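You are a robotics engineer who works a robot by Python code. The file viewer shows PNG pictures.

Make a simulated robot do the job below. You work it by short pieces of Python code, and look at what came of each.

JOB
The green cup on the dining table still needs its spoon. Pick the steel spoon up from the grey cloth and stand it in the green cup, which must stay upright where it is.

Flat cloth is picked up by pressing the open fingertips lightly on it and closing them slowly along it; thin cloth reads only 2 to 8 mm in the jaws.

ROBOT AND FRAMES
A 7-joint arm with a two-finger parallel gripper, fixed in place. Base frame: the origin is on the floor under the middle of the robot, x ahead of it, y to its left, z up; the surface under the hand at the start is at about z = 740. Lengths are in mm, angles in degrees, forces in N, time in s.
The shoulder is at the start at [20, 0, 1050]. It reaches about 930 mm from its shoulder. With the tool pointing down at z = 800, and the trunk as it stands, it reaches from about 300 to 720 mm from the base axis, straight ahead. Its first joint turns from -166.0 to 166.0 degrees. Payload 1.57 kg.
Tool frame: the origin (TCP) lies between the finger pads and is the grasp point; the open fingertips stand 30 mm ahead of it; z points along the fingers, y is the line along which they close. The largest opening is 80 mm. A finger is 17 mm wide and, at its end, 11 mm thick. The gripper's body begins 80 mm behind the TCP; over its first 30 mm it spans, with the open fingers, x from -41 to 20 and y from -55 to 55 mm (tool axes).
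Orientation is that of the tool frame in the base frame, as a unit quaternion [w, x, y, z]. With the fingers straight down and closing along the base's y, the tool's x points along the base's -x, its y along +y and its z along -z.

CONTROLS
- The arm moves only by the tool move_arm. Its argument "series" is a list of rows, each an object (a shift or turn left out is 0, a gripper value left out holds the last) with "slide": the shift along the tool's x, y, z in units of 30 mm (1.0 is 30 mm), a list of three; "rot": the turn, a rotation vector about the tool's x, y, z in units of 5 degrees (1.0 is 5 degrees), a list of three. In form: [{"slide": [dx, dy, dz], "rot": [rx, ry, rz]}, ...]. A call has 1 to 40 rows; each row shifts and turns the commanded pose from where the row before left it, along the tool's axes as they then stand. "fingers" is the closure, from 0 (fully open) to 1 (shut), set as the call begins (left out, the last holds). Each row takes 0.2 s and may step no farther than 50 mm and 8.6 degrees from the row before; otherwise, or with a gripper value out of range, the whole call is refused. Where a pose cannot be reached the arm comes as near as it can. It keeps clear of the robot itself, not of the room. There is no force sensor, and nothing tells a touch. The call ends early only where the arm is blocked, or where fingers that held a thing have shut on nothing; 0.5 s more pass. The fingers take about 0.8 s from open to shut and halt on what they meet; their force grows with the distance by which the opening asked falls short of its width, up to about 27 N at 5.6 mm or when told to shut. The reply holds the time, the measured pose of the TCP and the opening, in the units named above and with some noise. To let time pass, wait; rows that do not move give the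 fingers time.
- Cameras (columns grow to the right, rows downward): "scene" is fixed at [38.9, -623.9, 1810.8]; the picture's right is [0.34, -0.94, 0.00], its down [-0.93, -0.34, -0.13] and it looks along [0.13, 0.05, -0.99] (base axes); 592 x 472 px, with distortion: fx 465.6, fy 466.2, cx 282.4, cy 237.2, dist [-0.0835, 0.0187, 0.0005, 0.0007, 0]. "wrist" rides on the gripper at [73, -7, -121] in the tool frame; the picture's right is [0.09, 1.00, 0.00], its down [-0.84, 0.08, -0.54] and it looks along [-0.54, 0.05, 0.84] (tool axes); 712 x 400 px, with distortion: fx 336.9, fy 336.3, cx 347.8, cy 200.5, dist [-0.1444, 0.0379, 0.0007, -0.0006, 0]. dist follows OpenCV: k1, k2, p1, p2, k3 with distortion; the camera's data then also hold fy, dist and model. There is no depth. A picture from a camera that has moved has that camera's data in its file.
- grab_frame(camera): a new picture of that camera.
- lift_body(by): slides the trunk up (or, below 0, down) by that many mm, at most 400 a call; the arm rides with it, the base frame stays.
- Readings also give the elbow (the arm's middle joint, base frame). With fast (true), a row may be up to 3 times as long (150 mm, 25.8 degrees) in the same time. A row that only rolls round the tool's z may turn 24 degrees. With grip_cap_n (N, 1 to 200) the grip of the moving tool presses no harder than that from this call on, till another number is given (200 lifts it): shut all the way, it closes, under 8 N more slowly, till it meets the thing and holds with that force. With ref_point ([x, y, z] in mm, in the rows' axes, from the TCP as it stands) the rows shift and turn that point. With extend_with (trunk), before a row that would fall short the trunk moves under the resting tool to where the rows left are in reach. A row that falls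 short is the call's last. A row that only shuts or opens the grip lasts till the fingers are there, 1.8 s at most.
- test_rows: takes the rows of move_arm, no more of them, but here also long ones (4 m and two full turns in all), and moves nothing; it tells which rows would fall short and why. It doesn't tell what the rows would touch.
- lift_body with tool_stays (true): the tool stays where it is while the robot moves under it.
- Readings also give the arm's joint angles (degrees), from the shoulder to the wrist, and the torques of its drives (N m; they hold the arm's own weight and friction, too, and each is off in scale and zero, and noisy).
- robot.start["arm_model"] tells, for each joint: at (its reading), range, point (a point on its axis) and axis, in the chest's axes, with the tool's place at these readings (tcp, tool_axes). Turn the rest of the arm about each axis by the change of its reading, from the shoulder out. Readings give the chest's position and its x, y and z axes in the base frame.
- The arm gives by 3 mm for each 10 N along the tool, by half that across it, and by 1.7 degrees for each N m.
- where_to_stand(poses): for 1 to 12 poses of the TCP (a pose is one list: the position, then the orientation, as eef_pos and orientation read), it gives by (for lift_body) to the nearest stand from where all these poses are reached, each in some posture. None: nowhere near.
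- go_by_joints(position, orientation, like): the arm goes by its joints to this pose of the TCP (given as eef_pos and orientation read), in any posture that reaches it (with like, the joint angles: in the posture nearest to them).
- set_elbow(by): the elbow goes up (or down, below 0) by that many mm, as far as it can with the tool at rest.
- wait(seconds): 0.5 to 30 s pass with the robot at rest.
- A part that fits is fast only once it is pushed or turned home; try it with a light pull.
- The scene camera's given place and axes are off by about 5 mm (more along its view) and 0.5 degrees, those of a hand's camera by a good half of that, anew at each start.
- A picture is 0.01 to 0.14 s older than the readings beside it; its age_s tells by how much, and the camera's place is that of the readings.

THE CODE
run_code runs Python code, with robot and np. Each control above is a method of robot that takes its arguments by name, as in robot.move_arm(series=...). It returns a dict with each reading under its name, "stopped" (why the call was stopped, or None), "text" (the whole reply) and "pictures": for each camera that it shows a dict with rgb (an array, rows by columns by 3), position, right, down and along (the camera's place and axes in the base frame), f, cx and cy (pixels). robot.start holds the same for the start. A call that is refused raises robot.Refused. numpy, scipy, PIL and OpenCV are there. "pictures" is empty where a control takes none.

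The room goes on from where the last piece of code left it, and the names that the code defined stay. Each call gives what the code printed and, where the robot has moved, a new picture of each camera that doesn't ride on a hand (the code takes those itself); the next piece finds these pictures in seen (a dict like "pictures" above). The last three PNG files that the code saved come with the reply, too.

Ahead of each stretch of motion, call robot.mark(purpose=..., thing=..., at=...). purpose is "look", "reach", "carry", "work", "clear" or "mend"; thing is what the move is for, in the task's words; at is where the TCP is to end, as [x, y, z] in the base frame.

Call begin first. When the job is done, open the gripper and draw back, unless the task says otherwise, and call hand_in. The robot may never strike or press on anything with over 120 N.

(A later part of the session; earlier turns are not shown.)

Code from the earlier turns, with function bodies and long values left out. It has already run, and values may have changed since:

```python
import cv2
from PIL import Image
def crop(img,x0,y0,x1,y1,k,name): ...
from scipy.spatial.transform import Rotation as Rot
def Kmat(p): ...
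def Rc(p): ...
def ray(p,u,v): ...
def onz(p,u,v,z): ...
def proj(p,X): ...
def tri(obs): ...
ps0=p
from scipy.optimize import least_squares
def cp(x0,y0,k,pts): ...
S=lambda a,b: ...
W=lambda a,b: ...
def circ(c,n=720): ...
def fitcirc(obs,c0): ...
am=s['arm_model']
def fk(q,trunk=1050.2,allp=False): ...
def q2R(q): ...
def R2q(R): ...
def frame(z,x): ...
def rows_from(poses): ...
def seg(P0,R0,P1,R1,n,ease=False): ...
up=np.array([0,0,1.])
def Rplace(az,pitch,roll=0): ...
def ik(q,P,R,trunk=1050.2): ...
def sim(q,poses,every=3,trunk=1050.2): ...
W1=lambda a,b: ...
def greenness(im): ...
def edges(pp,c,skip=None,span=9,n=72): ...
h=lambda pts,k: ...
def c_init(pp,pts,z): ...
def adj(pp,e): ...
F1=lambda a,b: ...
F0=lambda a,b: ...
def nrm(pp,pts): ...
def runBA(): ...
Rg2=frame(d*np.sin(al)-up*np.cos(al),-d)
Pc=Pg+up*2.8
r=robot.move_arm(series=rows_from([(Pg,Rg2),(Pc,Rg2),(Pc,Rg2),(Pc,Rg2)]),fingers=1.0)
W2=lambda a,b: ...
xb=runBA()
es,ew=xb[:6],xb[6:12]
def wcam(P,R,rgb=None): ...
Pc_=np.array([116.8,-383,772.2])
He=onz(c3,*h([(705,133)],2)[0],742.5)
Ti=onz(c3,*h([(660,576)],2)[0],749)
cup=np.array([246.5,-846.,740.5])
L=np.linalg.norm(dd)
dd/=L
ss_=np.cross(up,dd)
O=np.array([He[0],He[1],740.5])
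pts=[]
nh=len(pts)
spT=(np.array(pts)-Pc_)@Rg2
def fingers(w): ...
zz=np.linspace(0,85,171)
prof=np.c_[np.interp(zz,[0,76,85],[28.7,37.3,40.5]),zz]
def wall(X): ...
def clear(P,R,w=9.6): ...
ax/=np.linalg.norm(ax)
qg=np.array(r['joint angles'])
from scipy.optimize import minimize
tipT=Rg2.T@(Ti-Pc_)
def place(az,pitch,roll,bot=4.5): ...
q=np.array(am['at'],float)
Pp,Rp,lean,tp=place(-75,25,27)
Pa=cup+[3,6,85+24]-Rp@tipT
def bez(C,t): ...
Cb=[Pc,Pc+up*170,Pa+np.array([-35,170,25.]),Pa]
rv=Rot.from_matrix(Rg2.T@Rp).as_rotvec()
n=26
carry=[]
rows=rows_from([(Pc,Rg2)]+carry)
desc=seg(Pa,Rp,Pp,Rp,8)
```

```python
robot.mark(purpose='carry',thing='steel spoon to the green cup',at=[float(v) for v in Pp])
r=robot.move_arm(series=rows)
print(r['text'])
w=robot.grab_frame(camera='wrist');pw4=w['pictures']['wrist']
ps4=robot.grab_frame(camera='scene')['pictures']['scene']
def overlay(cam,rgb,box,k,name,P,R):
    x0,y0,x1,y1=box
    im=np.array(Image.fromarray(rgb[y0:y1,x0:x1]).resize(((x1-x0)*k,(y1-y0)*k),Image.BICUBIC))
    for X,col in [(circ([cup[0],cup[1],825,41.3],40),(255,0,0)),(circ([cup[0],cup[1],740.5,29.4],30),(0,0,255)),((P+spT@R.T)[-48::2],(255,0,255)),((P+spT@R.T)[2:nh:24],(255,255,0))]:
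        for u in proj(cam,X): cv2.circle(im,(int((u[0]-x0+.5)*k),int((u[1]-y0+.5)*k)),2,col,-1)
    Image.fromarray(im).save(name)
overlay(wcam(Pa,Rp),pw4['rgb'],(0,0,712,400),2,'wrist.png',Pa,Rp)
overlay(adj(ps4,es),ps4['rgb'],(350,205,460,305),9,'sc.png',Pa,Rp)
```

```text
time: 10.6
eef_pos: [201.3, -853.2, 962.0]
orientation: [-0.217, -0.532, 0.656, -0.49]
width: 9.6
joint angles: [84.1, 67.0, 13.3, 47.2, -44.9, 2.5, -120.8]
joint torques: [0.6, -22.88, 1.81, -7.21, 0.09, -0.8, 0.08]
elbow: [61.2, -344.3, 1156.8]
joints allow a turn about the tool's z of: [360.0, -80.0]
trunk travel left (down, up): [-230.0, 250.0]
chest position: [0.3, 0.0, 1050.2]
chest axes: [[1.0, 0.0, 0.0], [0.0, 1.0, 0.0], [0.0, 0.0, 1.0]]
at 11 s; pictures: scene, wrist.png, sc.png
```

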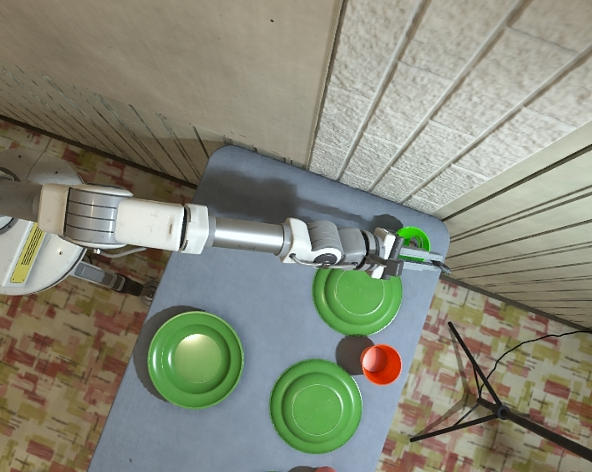

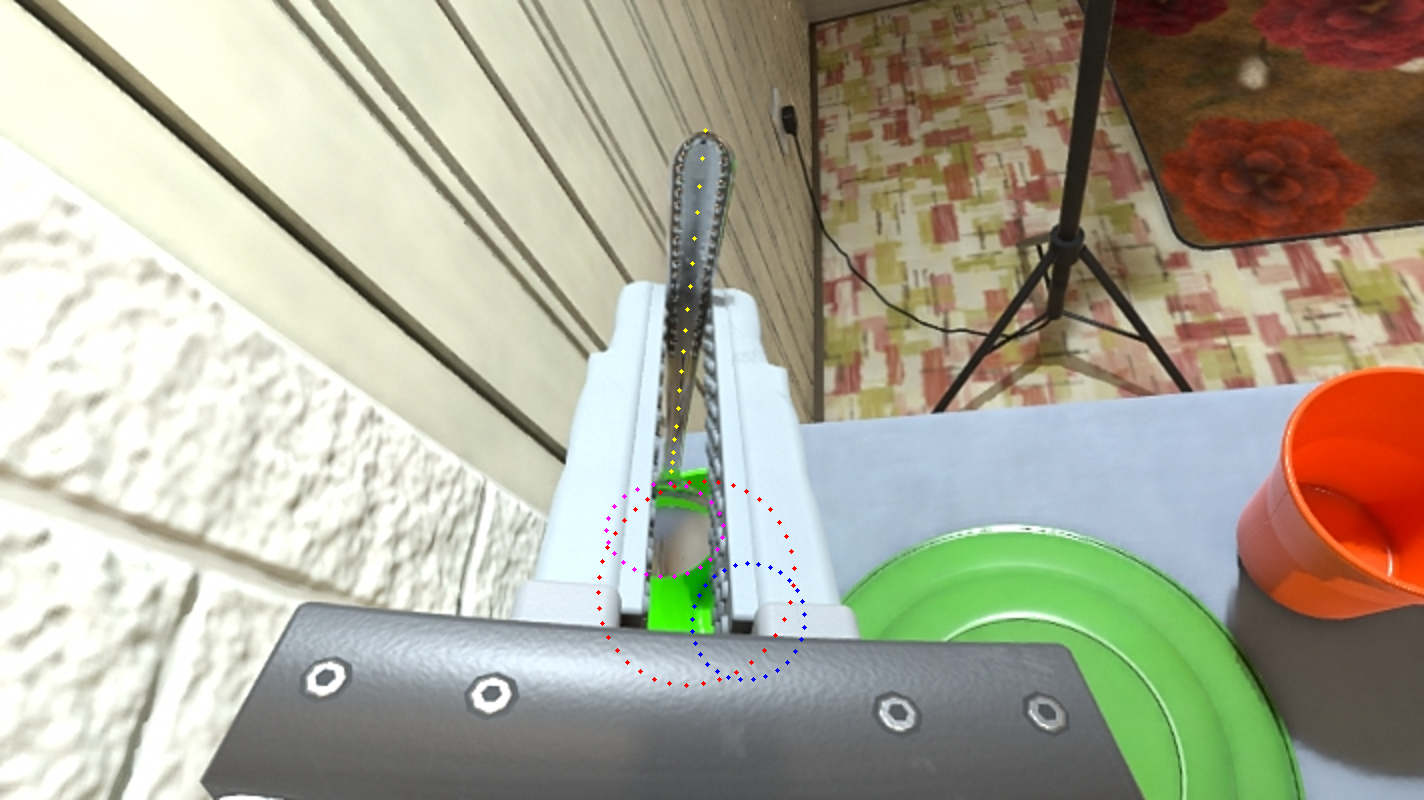

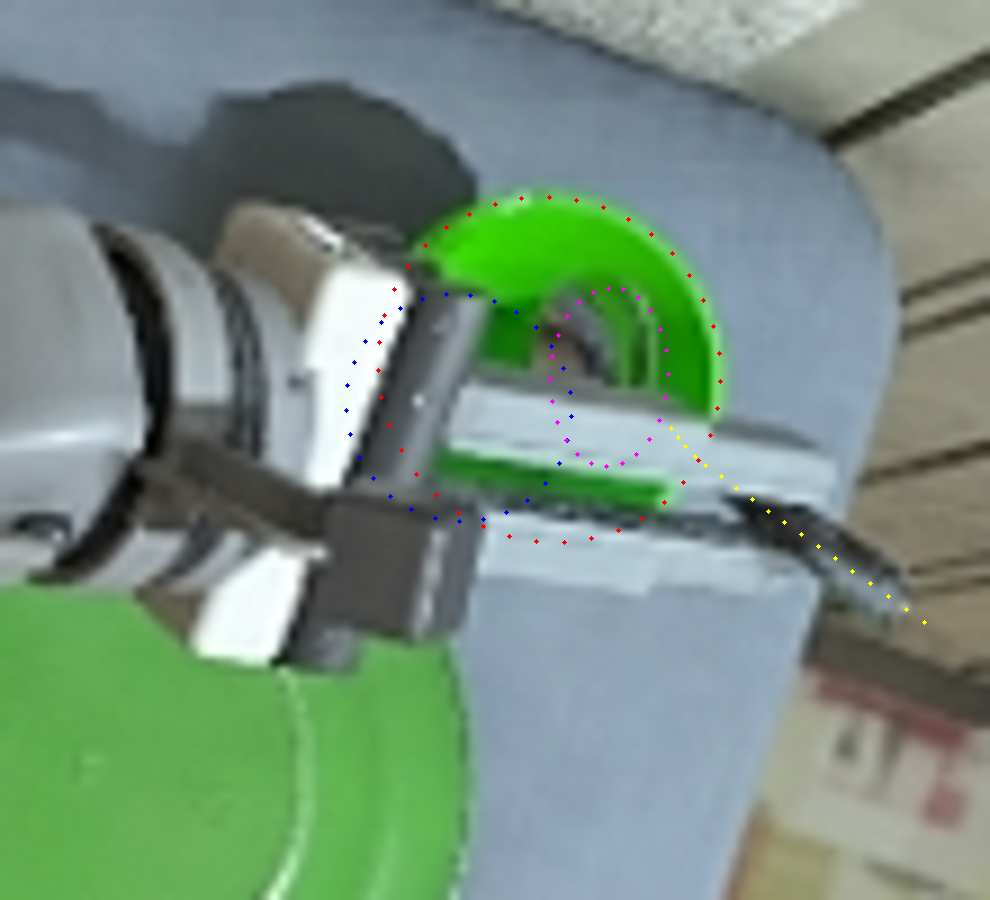

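```python
crop(pw4['rgb'],602,175,712,320,7,'red.png')
c4=adj(pw4,ew);print(c4['position'],wcam(Pa,Rp)['position'])
e=edges(c4,xb[20:24],span=9);print(len(e))
X=np.array([onz(c4,*u,742) for u in e]);o=least_squares(lambda c:np.hypot(X[:,0]-c[0],X[:,1]-c[1])-104.2,[123,-780],loss='soft_l1');print(o.x,o.fun)
```

```text
[ 152.9 -782.1 1073.8] [ 152.8 -781.  1074.8]
17
[ 122.4 -783. ] [ 1.6  1.8  3.  -0.4 -0.4 -0.5 -0.8 -0.9 -0.9 -1.2 -1.5  2.   2.   1.7
  1.4  1.1  0.9]
at 11 s; pictures: red.png
```

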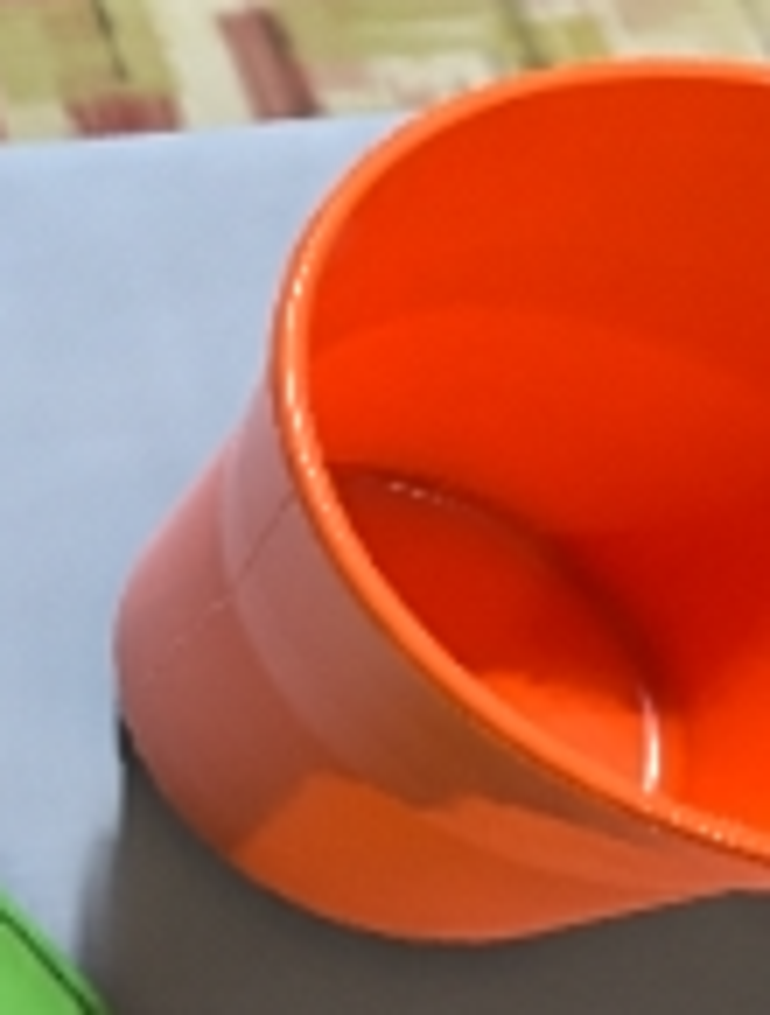

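```python
rb=cp(602,175,7,[(125,725),(160,790),(235,865),(330,920),(440,943)])
ri=cp(602,175,7,[(340,463),(420,475),(500,510),(570,560),(635,640),(672,720),(680,780)])
rr_=cp(602,175,7,[(760,73),(640,70),(500,95),(380,165),(303,270),(292,390),(325,510),(420,655),(560,760),(730,838)])
c=c_init(c4,rr_,825);print('rim',np.array(c));print('base',np.array(c_init(c4,rb,741)))
for z in(738,741,744,747,750,753):
    print(z,'outer',np.array([np.hypot(*(onz(c4,*u,z)[:2]-c[:2])) for u in rb]),'inner',np.array([np.hypot(*(onz(c4,*u,z)[:2]-c[:2])) for u in ri]))
print('green rim far edge',[onz(c4,*u,825) for u in h([(706,470),(690,472),(664,478)],2)])
```

```text
rim [ -12.3 -872.1  825.    41.2]
base [ -13.5 -873.   741.    31.9]
738 outer [29.3 29.  28.9 29.6 30.3] inner [32.5 33.2 33.4 33.3 32.8 32.8 32.8]
741 outer [30.5 30.4 30.2 30.7 30.9] inner [31.2 31.6 31.5 31.4 30.9 31.2 31.4]
744 outer [31.8 31.8 31.6 31.8 31.5] inner [29.9 29.9 29.6 29.4 29.  29.5 30.1]
747 outer [33.1 33.2 33.  32.9 32.2] inner [28.7 28.3 27.7 27.4 27.1 28.  28.8]
750 outer [34.4 34.6 34.3 34.1 33. ] inner [27.6 26.8 25.9 25.4 25.3 26.4 27.7]
753 outer [35.7 36.  35.7 35.3 33.8] inner [26.5 25.3 24.  23.5 23.4 24.9 26.5]
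green rim far edge [array([ 243.4, -891.3,  825. ]), array([ 250.6, -890.8,  825. ]), array([ 262.3, -888.6,  825. ])]
at 11 s; pictures: none, as the robot has not moved
```

```python
cup=np.array([246.5,-850.,740.5])
Pf=Pp+np.array([-2,-5,0.5]);print(clear(Pf,Rp))
robot.mark(purpose='carry',thing='steel spoon into the green cup',at=[float(v) for v in Pf])
r=robot.move_arm(series=rows_from([(Pa,Rp)]+[(Pa+(Pf-Pa)*t,Rp) for t in (0.1,0.27,0.46,0.64,0.79,0.9,0.965,1)]))
print(r['text'],Pf)
pw5=robot.grab_frame(camera='wrist')['pictures']['wrist']
ps5=robot.grab_frame(camera='scene')['pictures']['scene']
overlay(wcam(Pf,Rp),pw5['rgb'],(180,40,520,340),4,'wrist.png',Pf,Rp)
overlay(adj(ps5,es),ps5['rgb'],(350,205,460,305),9,'sc.png',Pf,Rp)
```

```text
{'bowl': np.float64(9.1), 'handle': np.float64(6.1), 'bottom': np.float64(5.0), 'fing': np.float64(10.6)}
time: 12.6
eef_pos: [206.9, -850.6, 857.8]
orientation: [-0.217, -0.531, 0.656, -0.49]
width: 9.6
joint angles: [77.9, 76.7, -1.7, 44.3, -32.4, -6.9, -120.7]
joint torques: [-0.07, -23.33, 0.1, -6.78, 0.15, -0.85, 0.13]
elbow: [93.3, -351.2, 1095.9]
joints allow a turn about the tool's z of: [360.0, -170.0]
trunk travel left (down, up): [-230.0, 250.0]
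chest position: [0.3, -0.1, 1050.0]
chest axes: [[1.0, 0.0, 0.0], [0.0, 1.0, 0.0001], [0.0, -0.0001, 1.0]] [ 205.9 -851.8  858.8]
at 13 s; pictures: scene, wrist.png, sc.png
```

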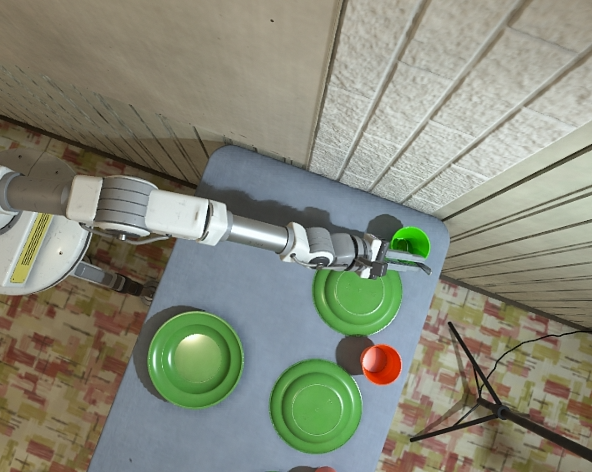

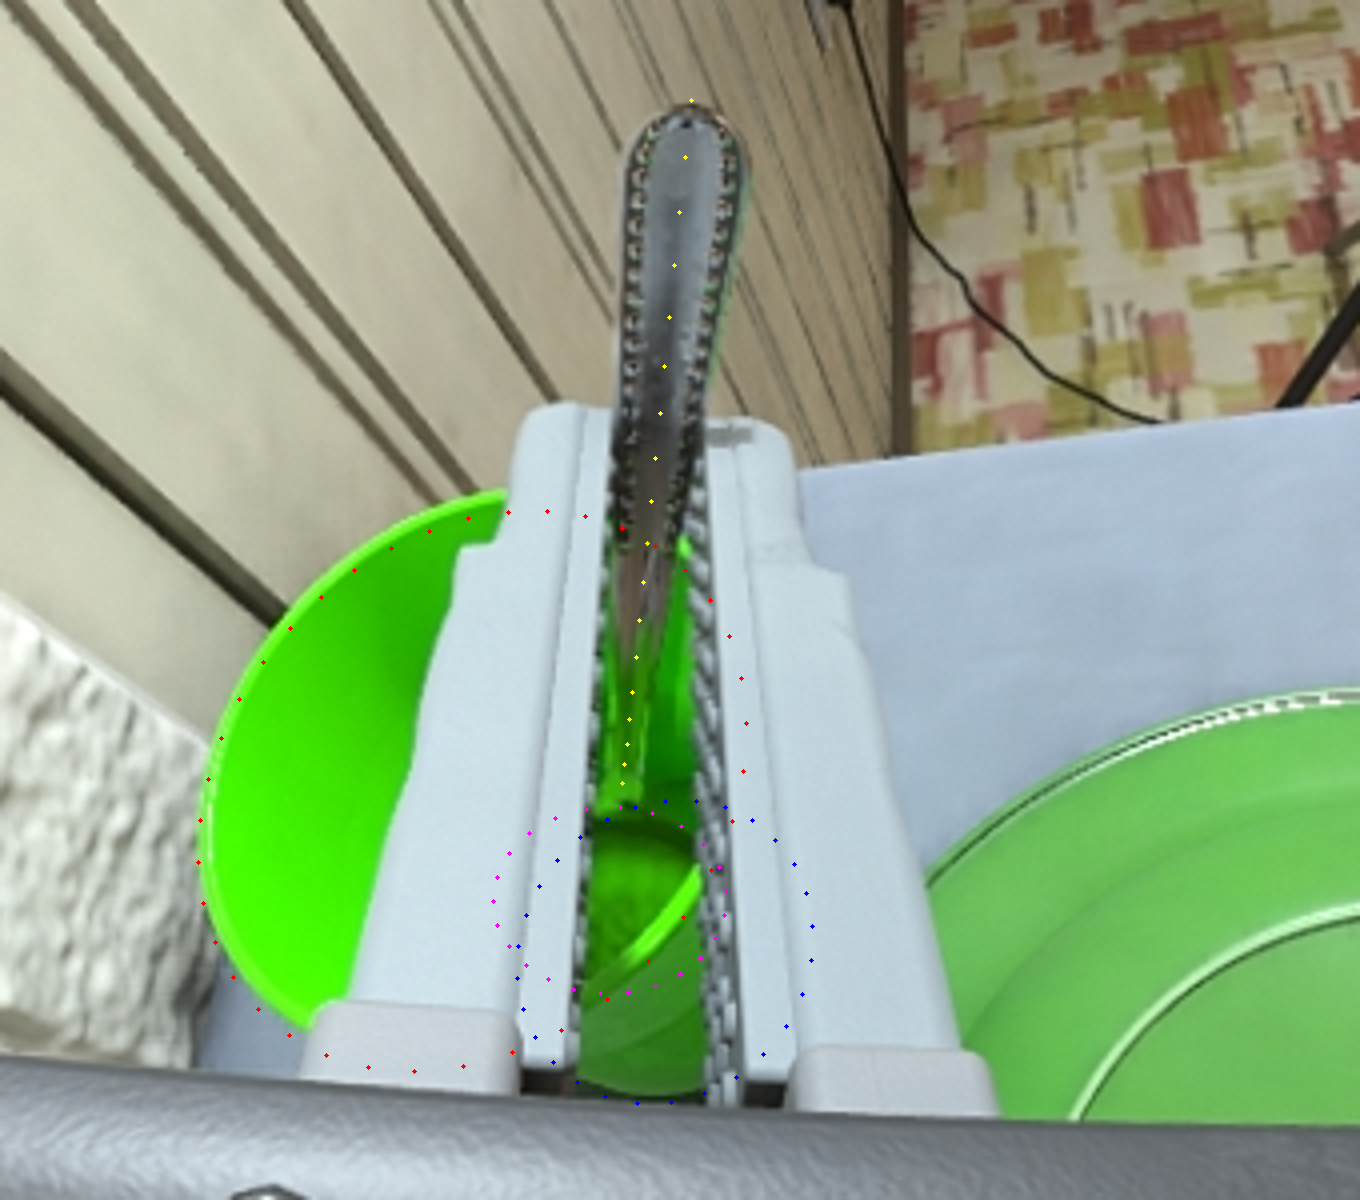

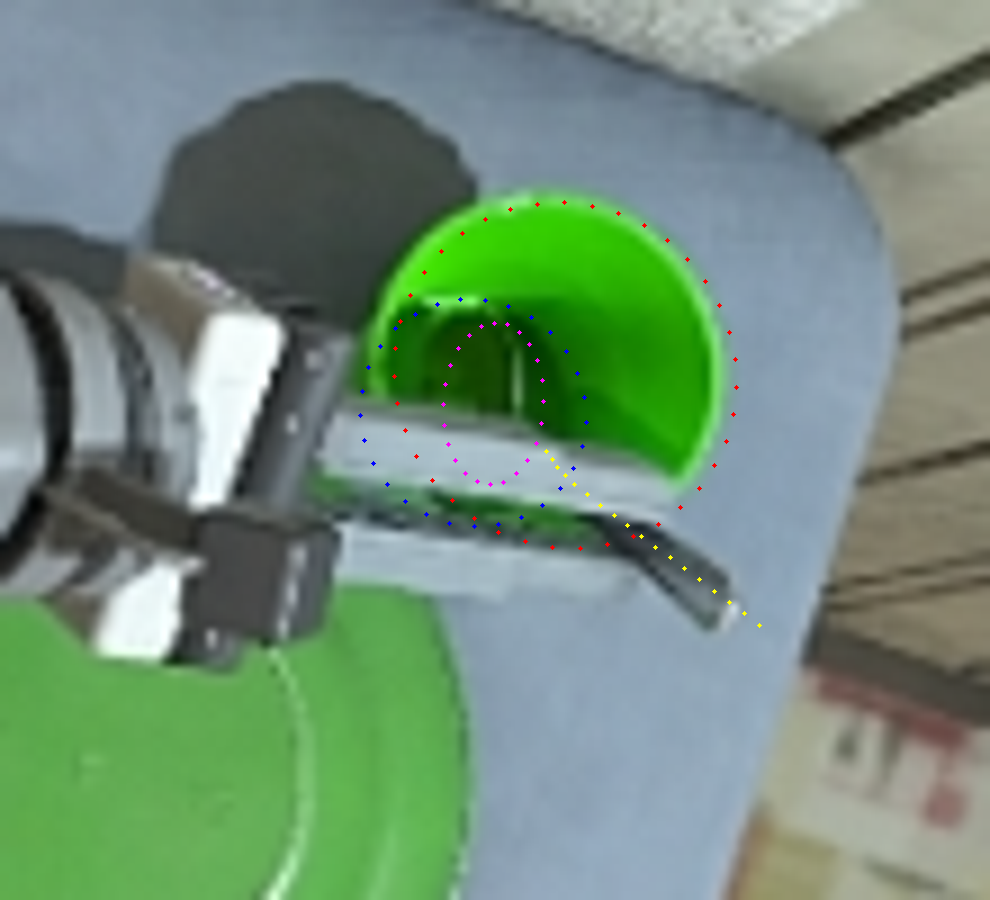

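```python
print([clear(Pf,Rp,w_)['fing'] for w_ in(10,20,30,40)])
Pr=Pf-Rp[:,2]*130+up*55
robot.mark(purpose='clear',thing='steel spoon in the green cup',at=[float(v) for v in Pr])
r=robot.move_arm(series=[{'slide':[0,0,0]}]*3,fingers=0.55)
print(r['text'])
pw6=robot.grab_frame(camera='wrist')['pictures']['wrist']
ps6=robot.grab_frame(camera='scene')['pictures']['scene']
crop(pw6['rgb'],180,40,520,340,3,'wrist.png');crop(ps6['rgb'],350,205,460,305,8,'sc.png')
```

```text
[np.float64(10.6), np.float64(10.7), np.float64(12.0), np.float64(14.6)]
time: 13.9
eef_pos: [206.9, -850.5, 857.8]
orientation: [-0.217, -0.531, 0.656, -0.49]
width: 36.5
joint angles: [77.9, 76.8, -1.7, 44.3, -32.4, -6.9, -120.6]
joint torques: [0.33, -23.69, 0.32, -6.92, 0.13, -0.79, 0.07]
elbow: [93.3, -351.2, 1095.9]
joints allow a turn about the tool's z of: [360.0, -170.0]
trunk travel left (down, up): [-230.0, 250.0]
chest position: [0.3, 0.0, 1050.0]
chest axes: [[1.0, 0.0, 0.0], [0.0, 1.0, 0.0], [0.0, 0.0, 1.0]]
at 14 s; pictures: scene, wrist.png, sc.png
```

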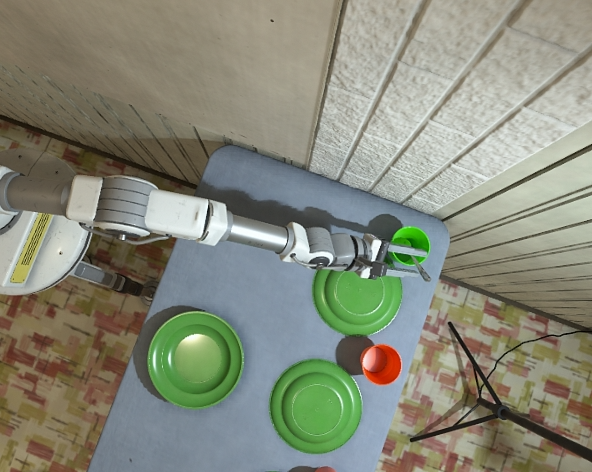

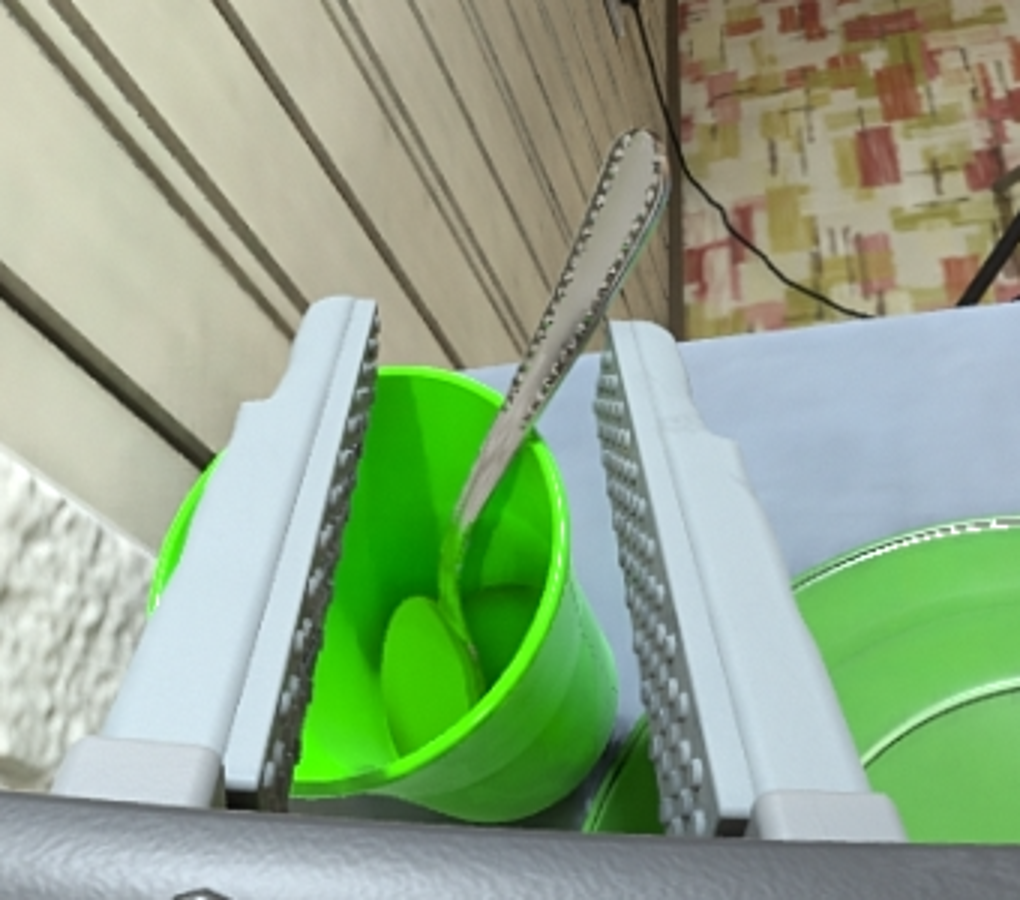

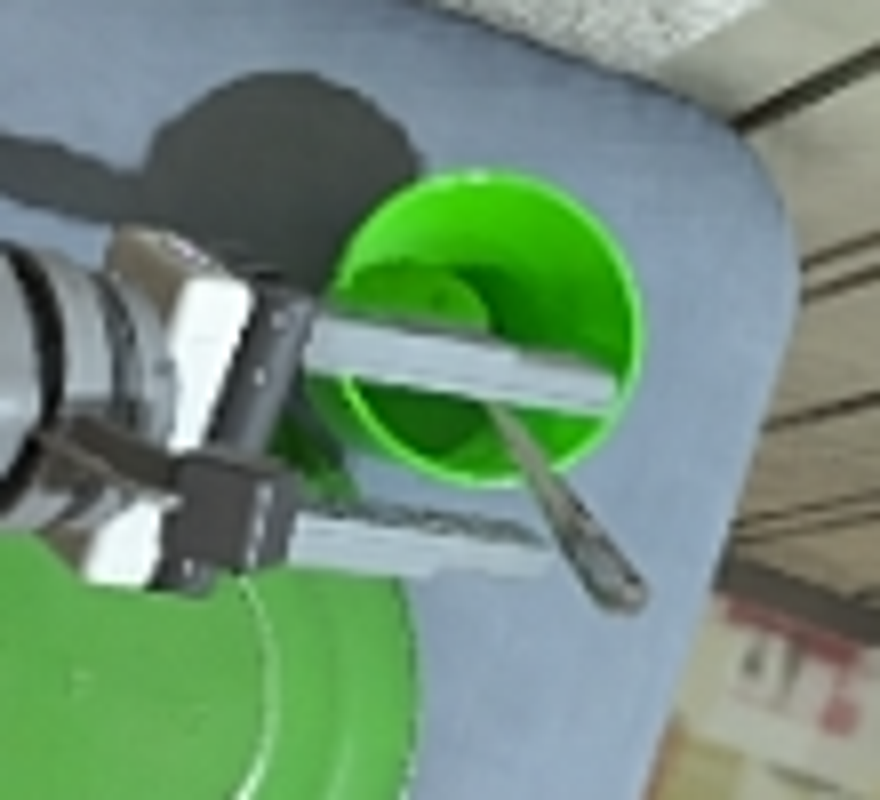

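```python
Cb=[Pf,Pf-Rp[:,2]*50,Pf-Rp[:,2]*95+up*15,Pr]
back=[(bez(Cb,t),Rp) for t in(0.09,0.23,0.42,0.62,0.8,0.93,1)]
r=robot.move_arm(series=rows_from([(Pf,Rp)]+back),fingers=0.0)
print(r['text'])
pw7=robot.grab_frame(camera='wrist')['pictures']['wrist']
ps7=robot.grab_frame(camera='scene')['pictures']['scene']
crop(pw7['rgb'],0,0,712,400,2,'wrist.png')
both=np.hstack([ps0['rgb'][205:305,360:460],ps7['rgb'][205:305,360:460]]);crop(both,0,0,200,100,7,'sc.png')
```

```text
time: 16.0
eef_pos: [175.4, -737.3, 969.3]
orientation: [-0.219, -0.531, 0.655, -0.49]
width: 79.3
joint angles: [69.5, 46.7, -14.4, 88.5, -23.1, -21.9, -124.0]
joint torques: [0.61, -18.82, -1.21, -6.52, 0.16, -0.8, 0.21]
elbow: [111.7, -271.6, 1273.1]
joints allow a turn about the tool's z of: [360.0, -160.0]
trunk travel left (down, up): [-230.0, 250.0]
chest position: [-0.5, -0.1, 1051.1]
chest axes: [[1.0, 0.0, 0.0], [0.0, 1.0, 0.0001], [0.0, -0.0001, 1.0]]
at 16 s; pictures: scene, wrist.png, sc.png
```

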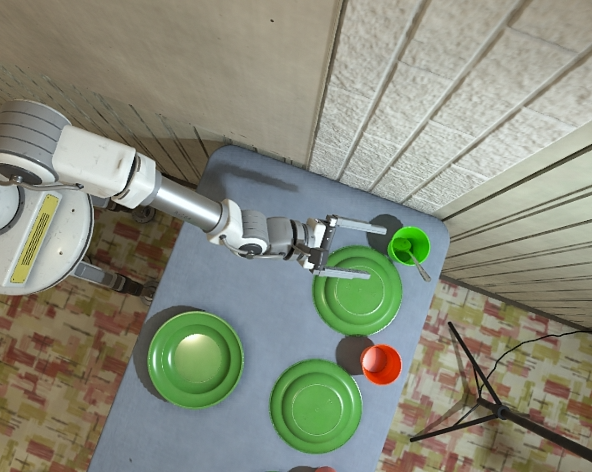

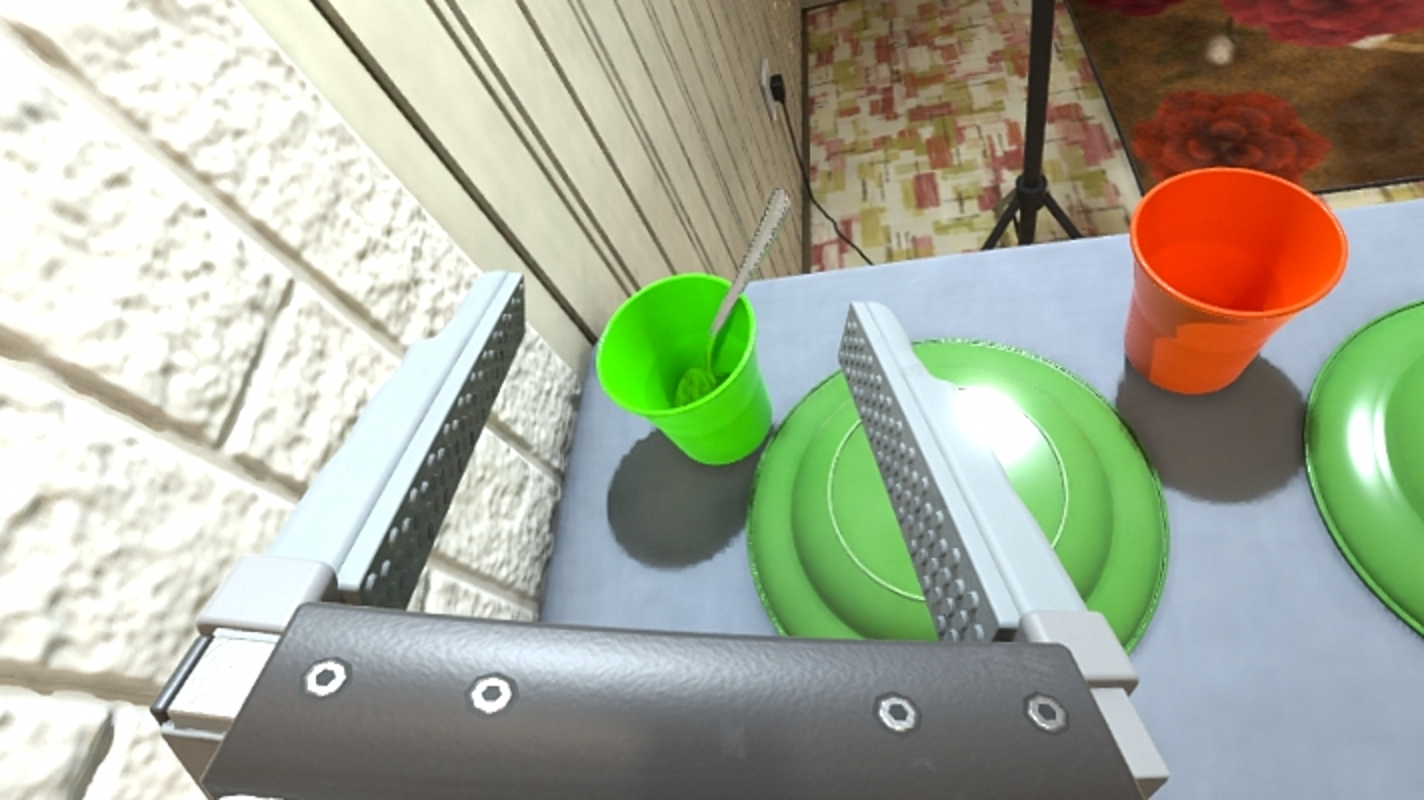

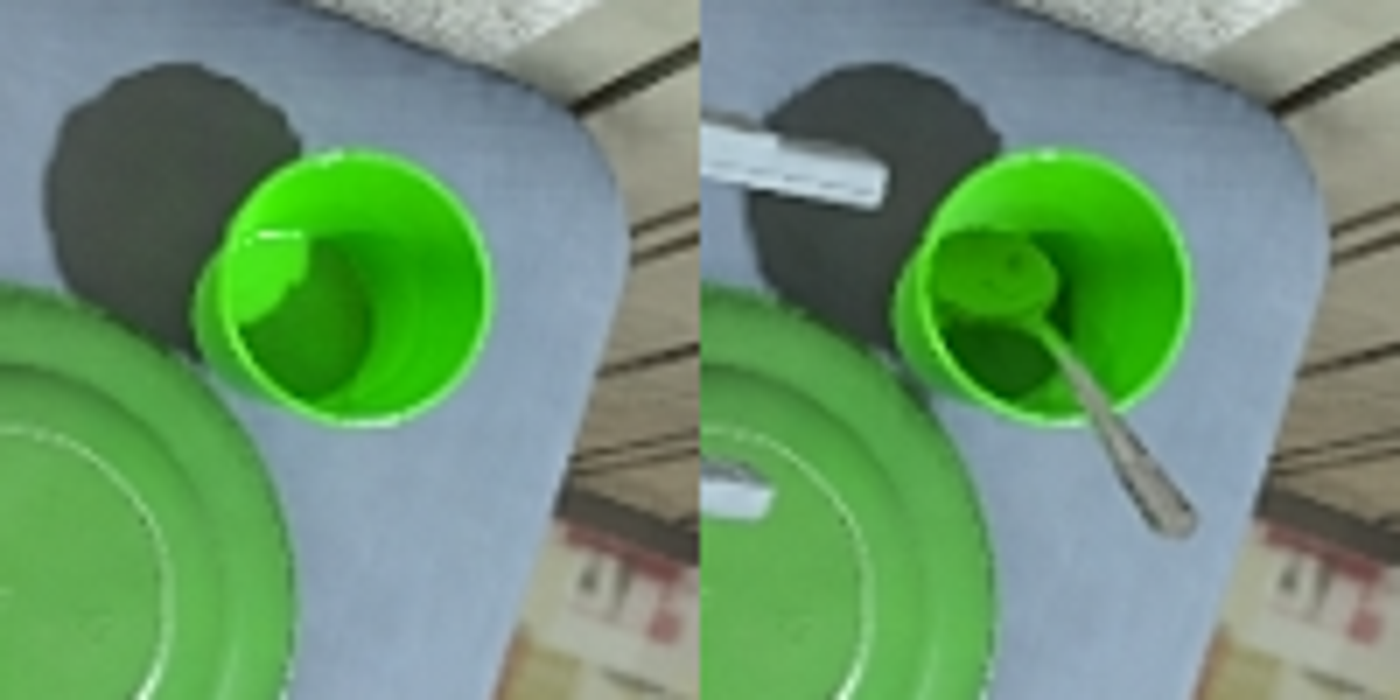

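Request:
hand_in()

```text
Handed in.
```

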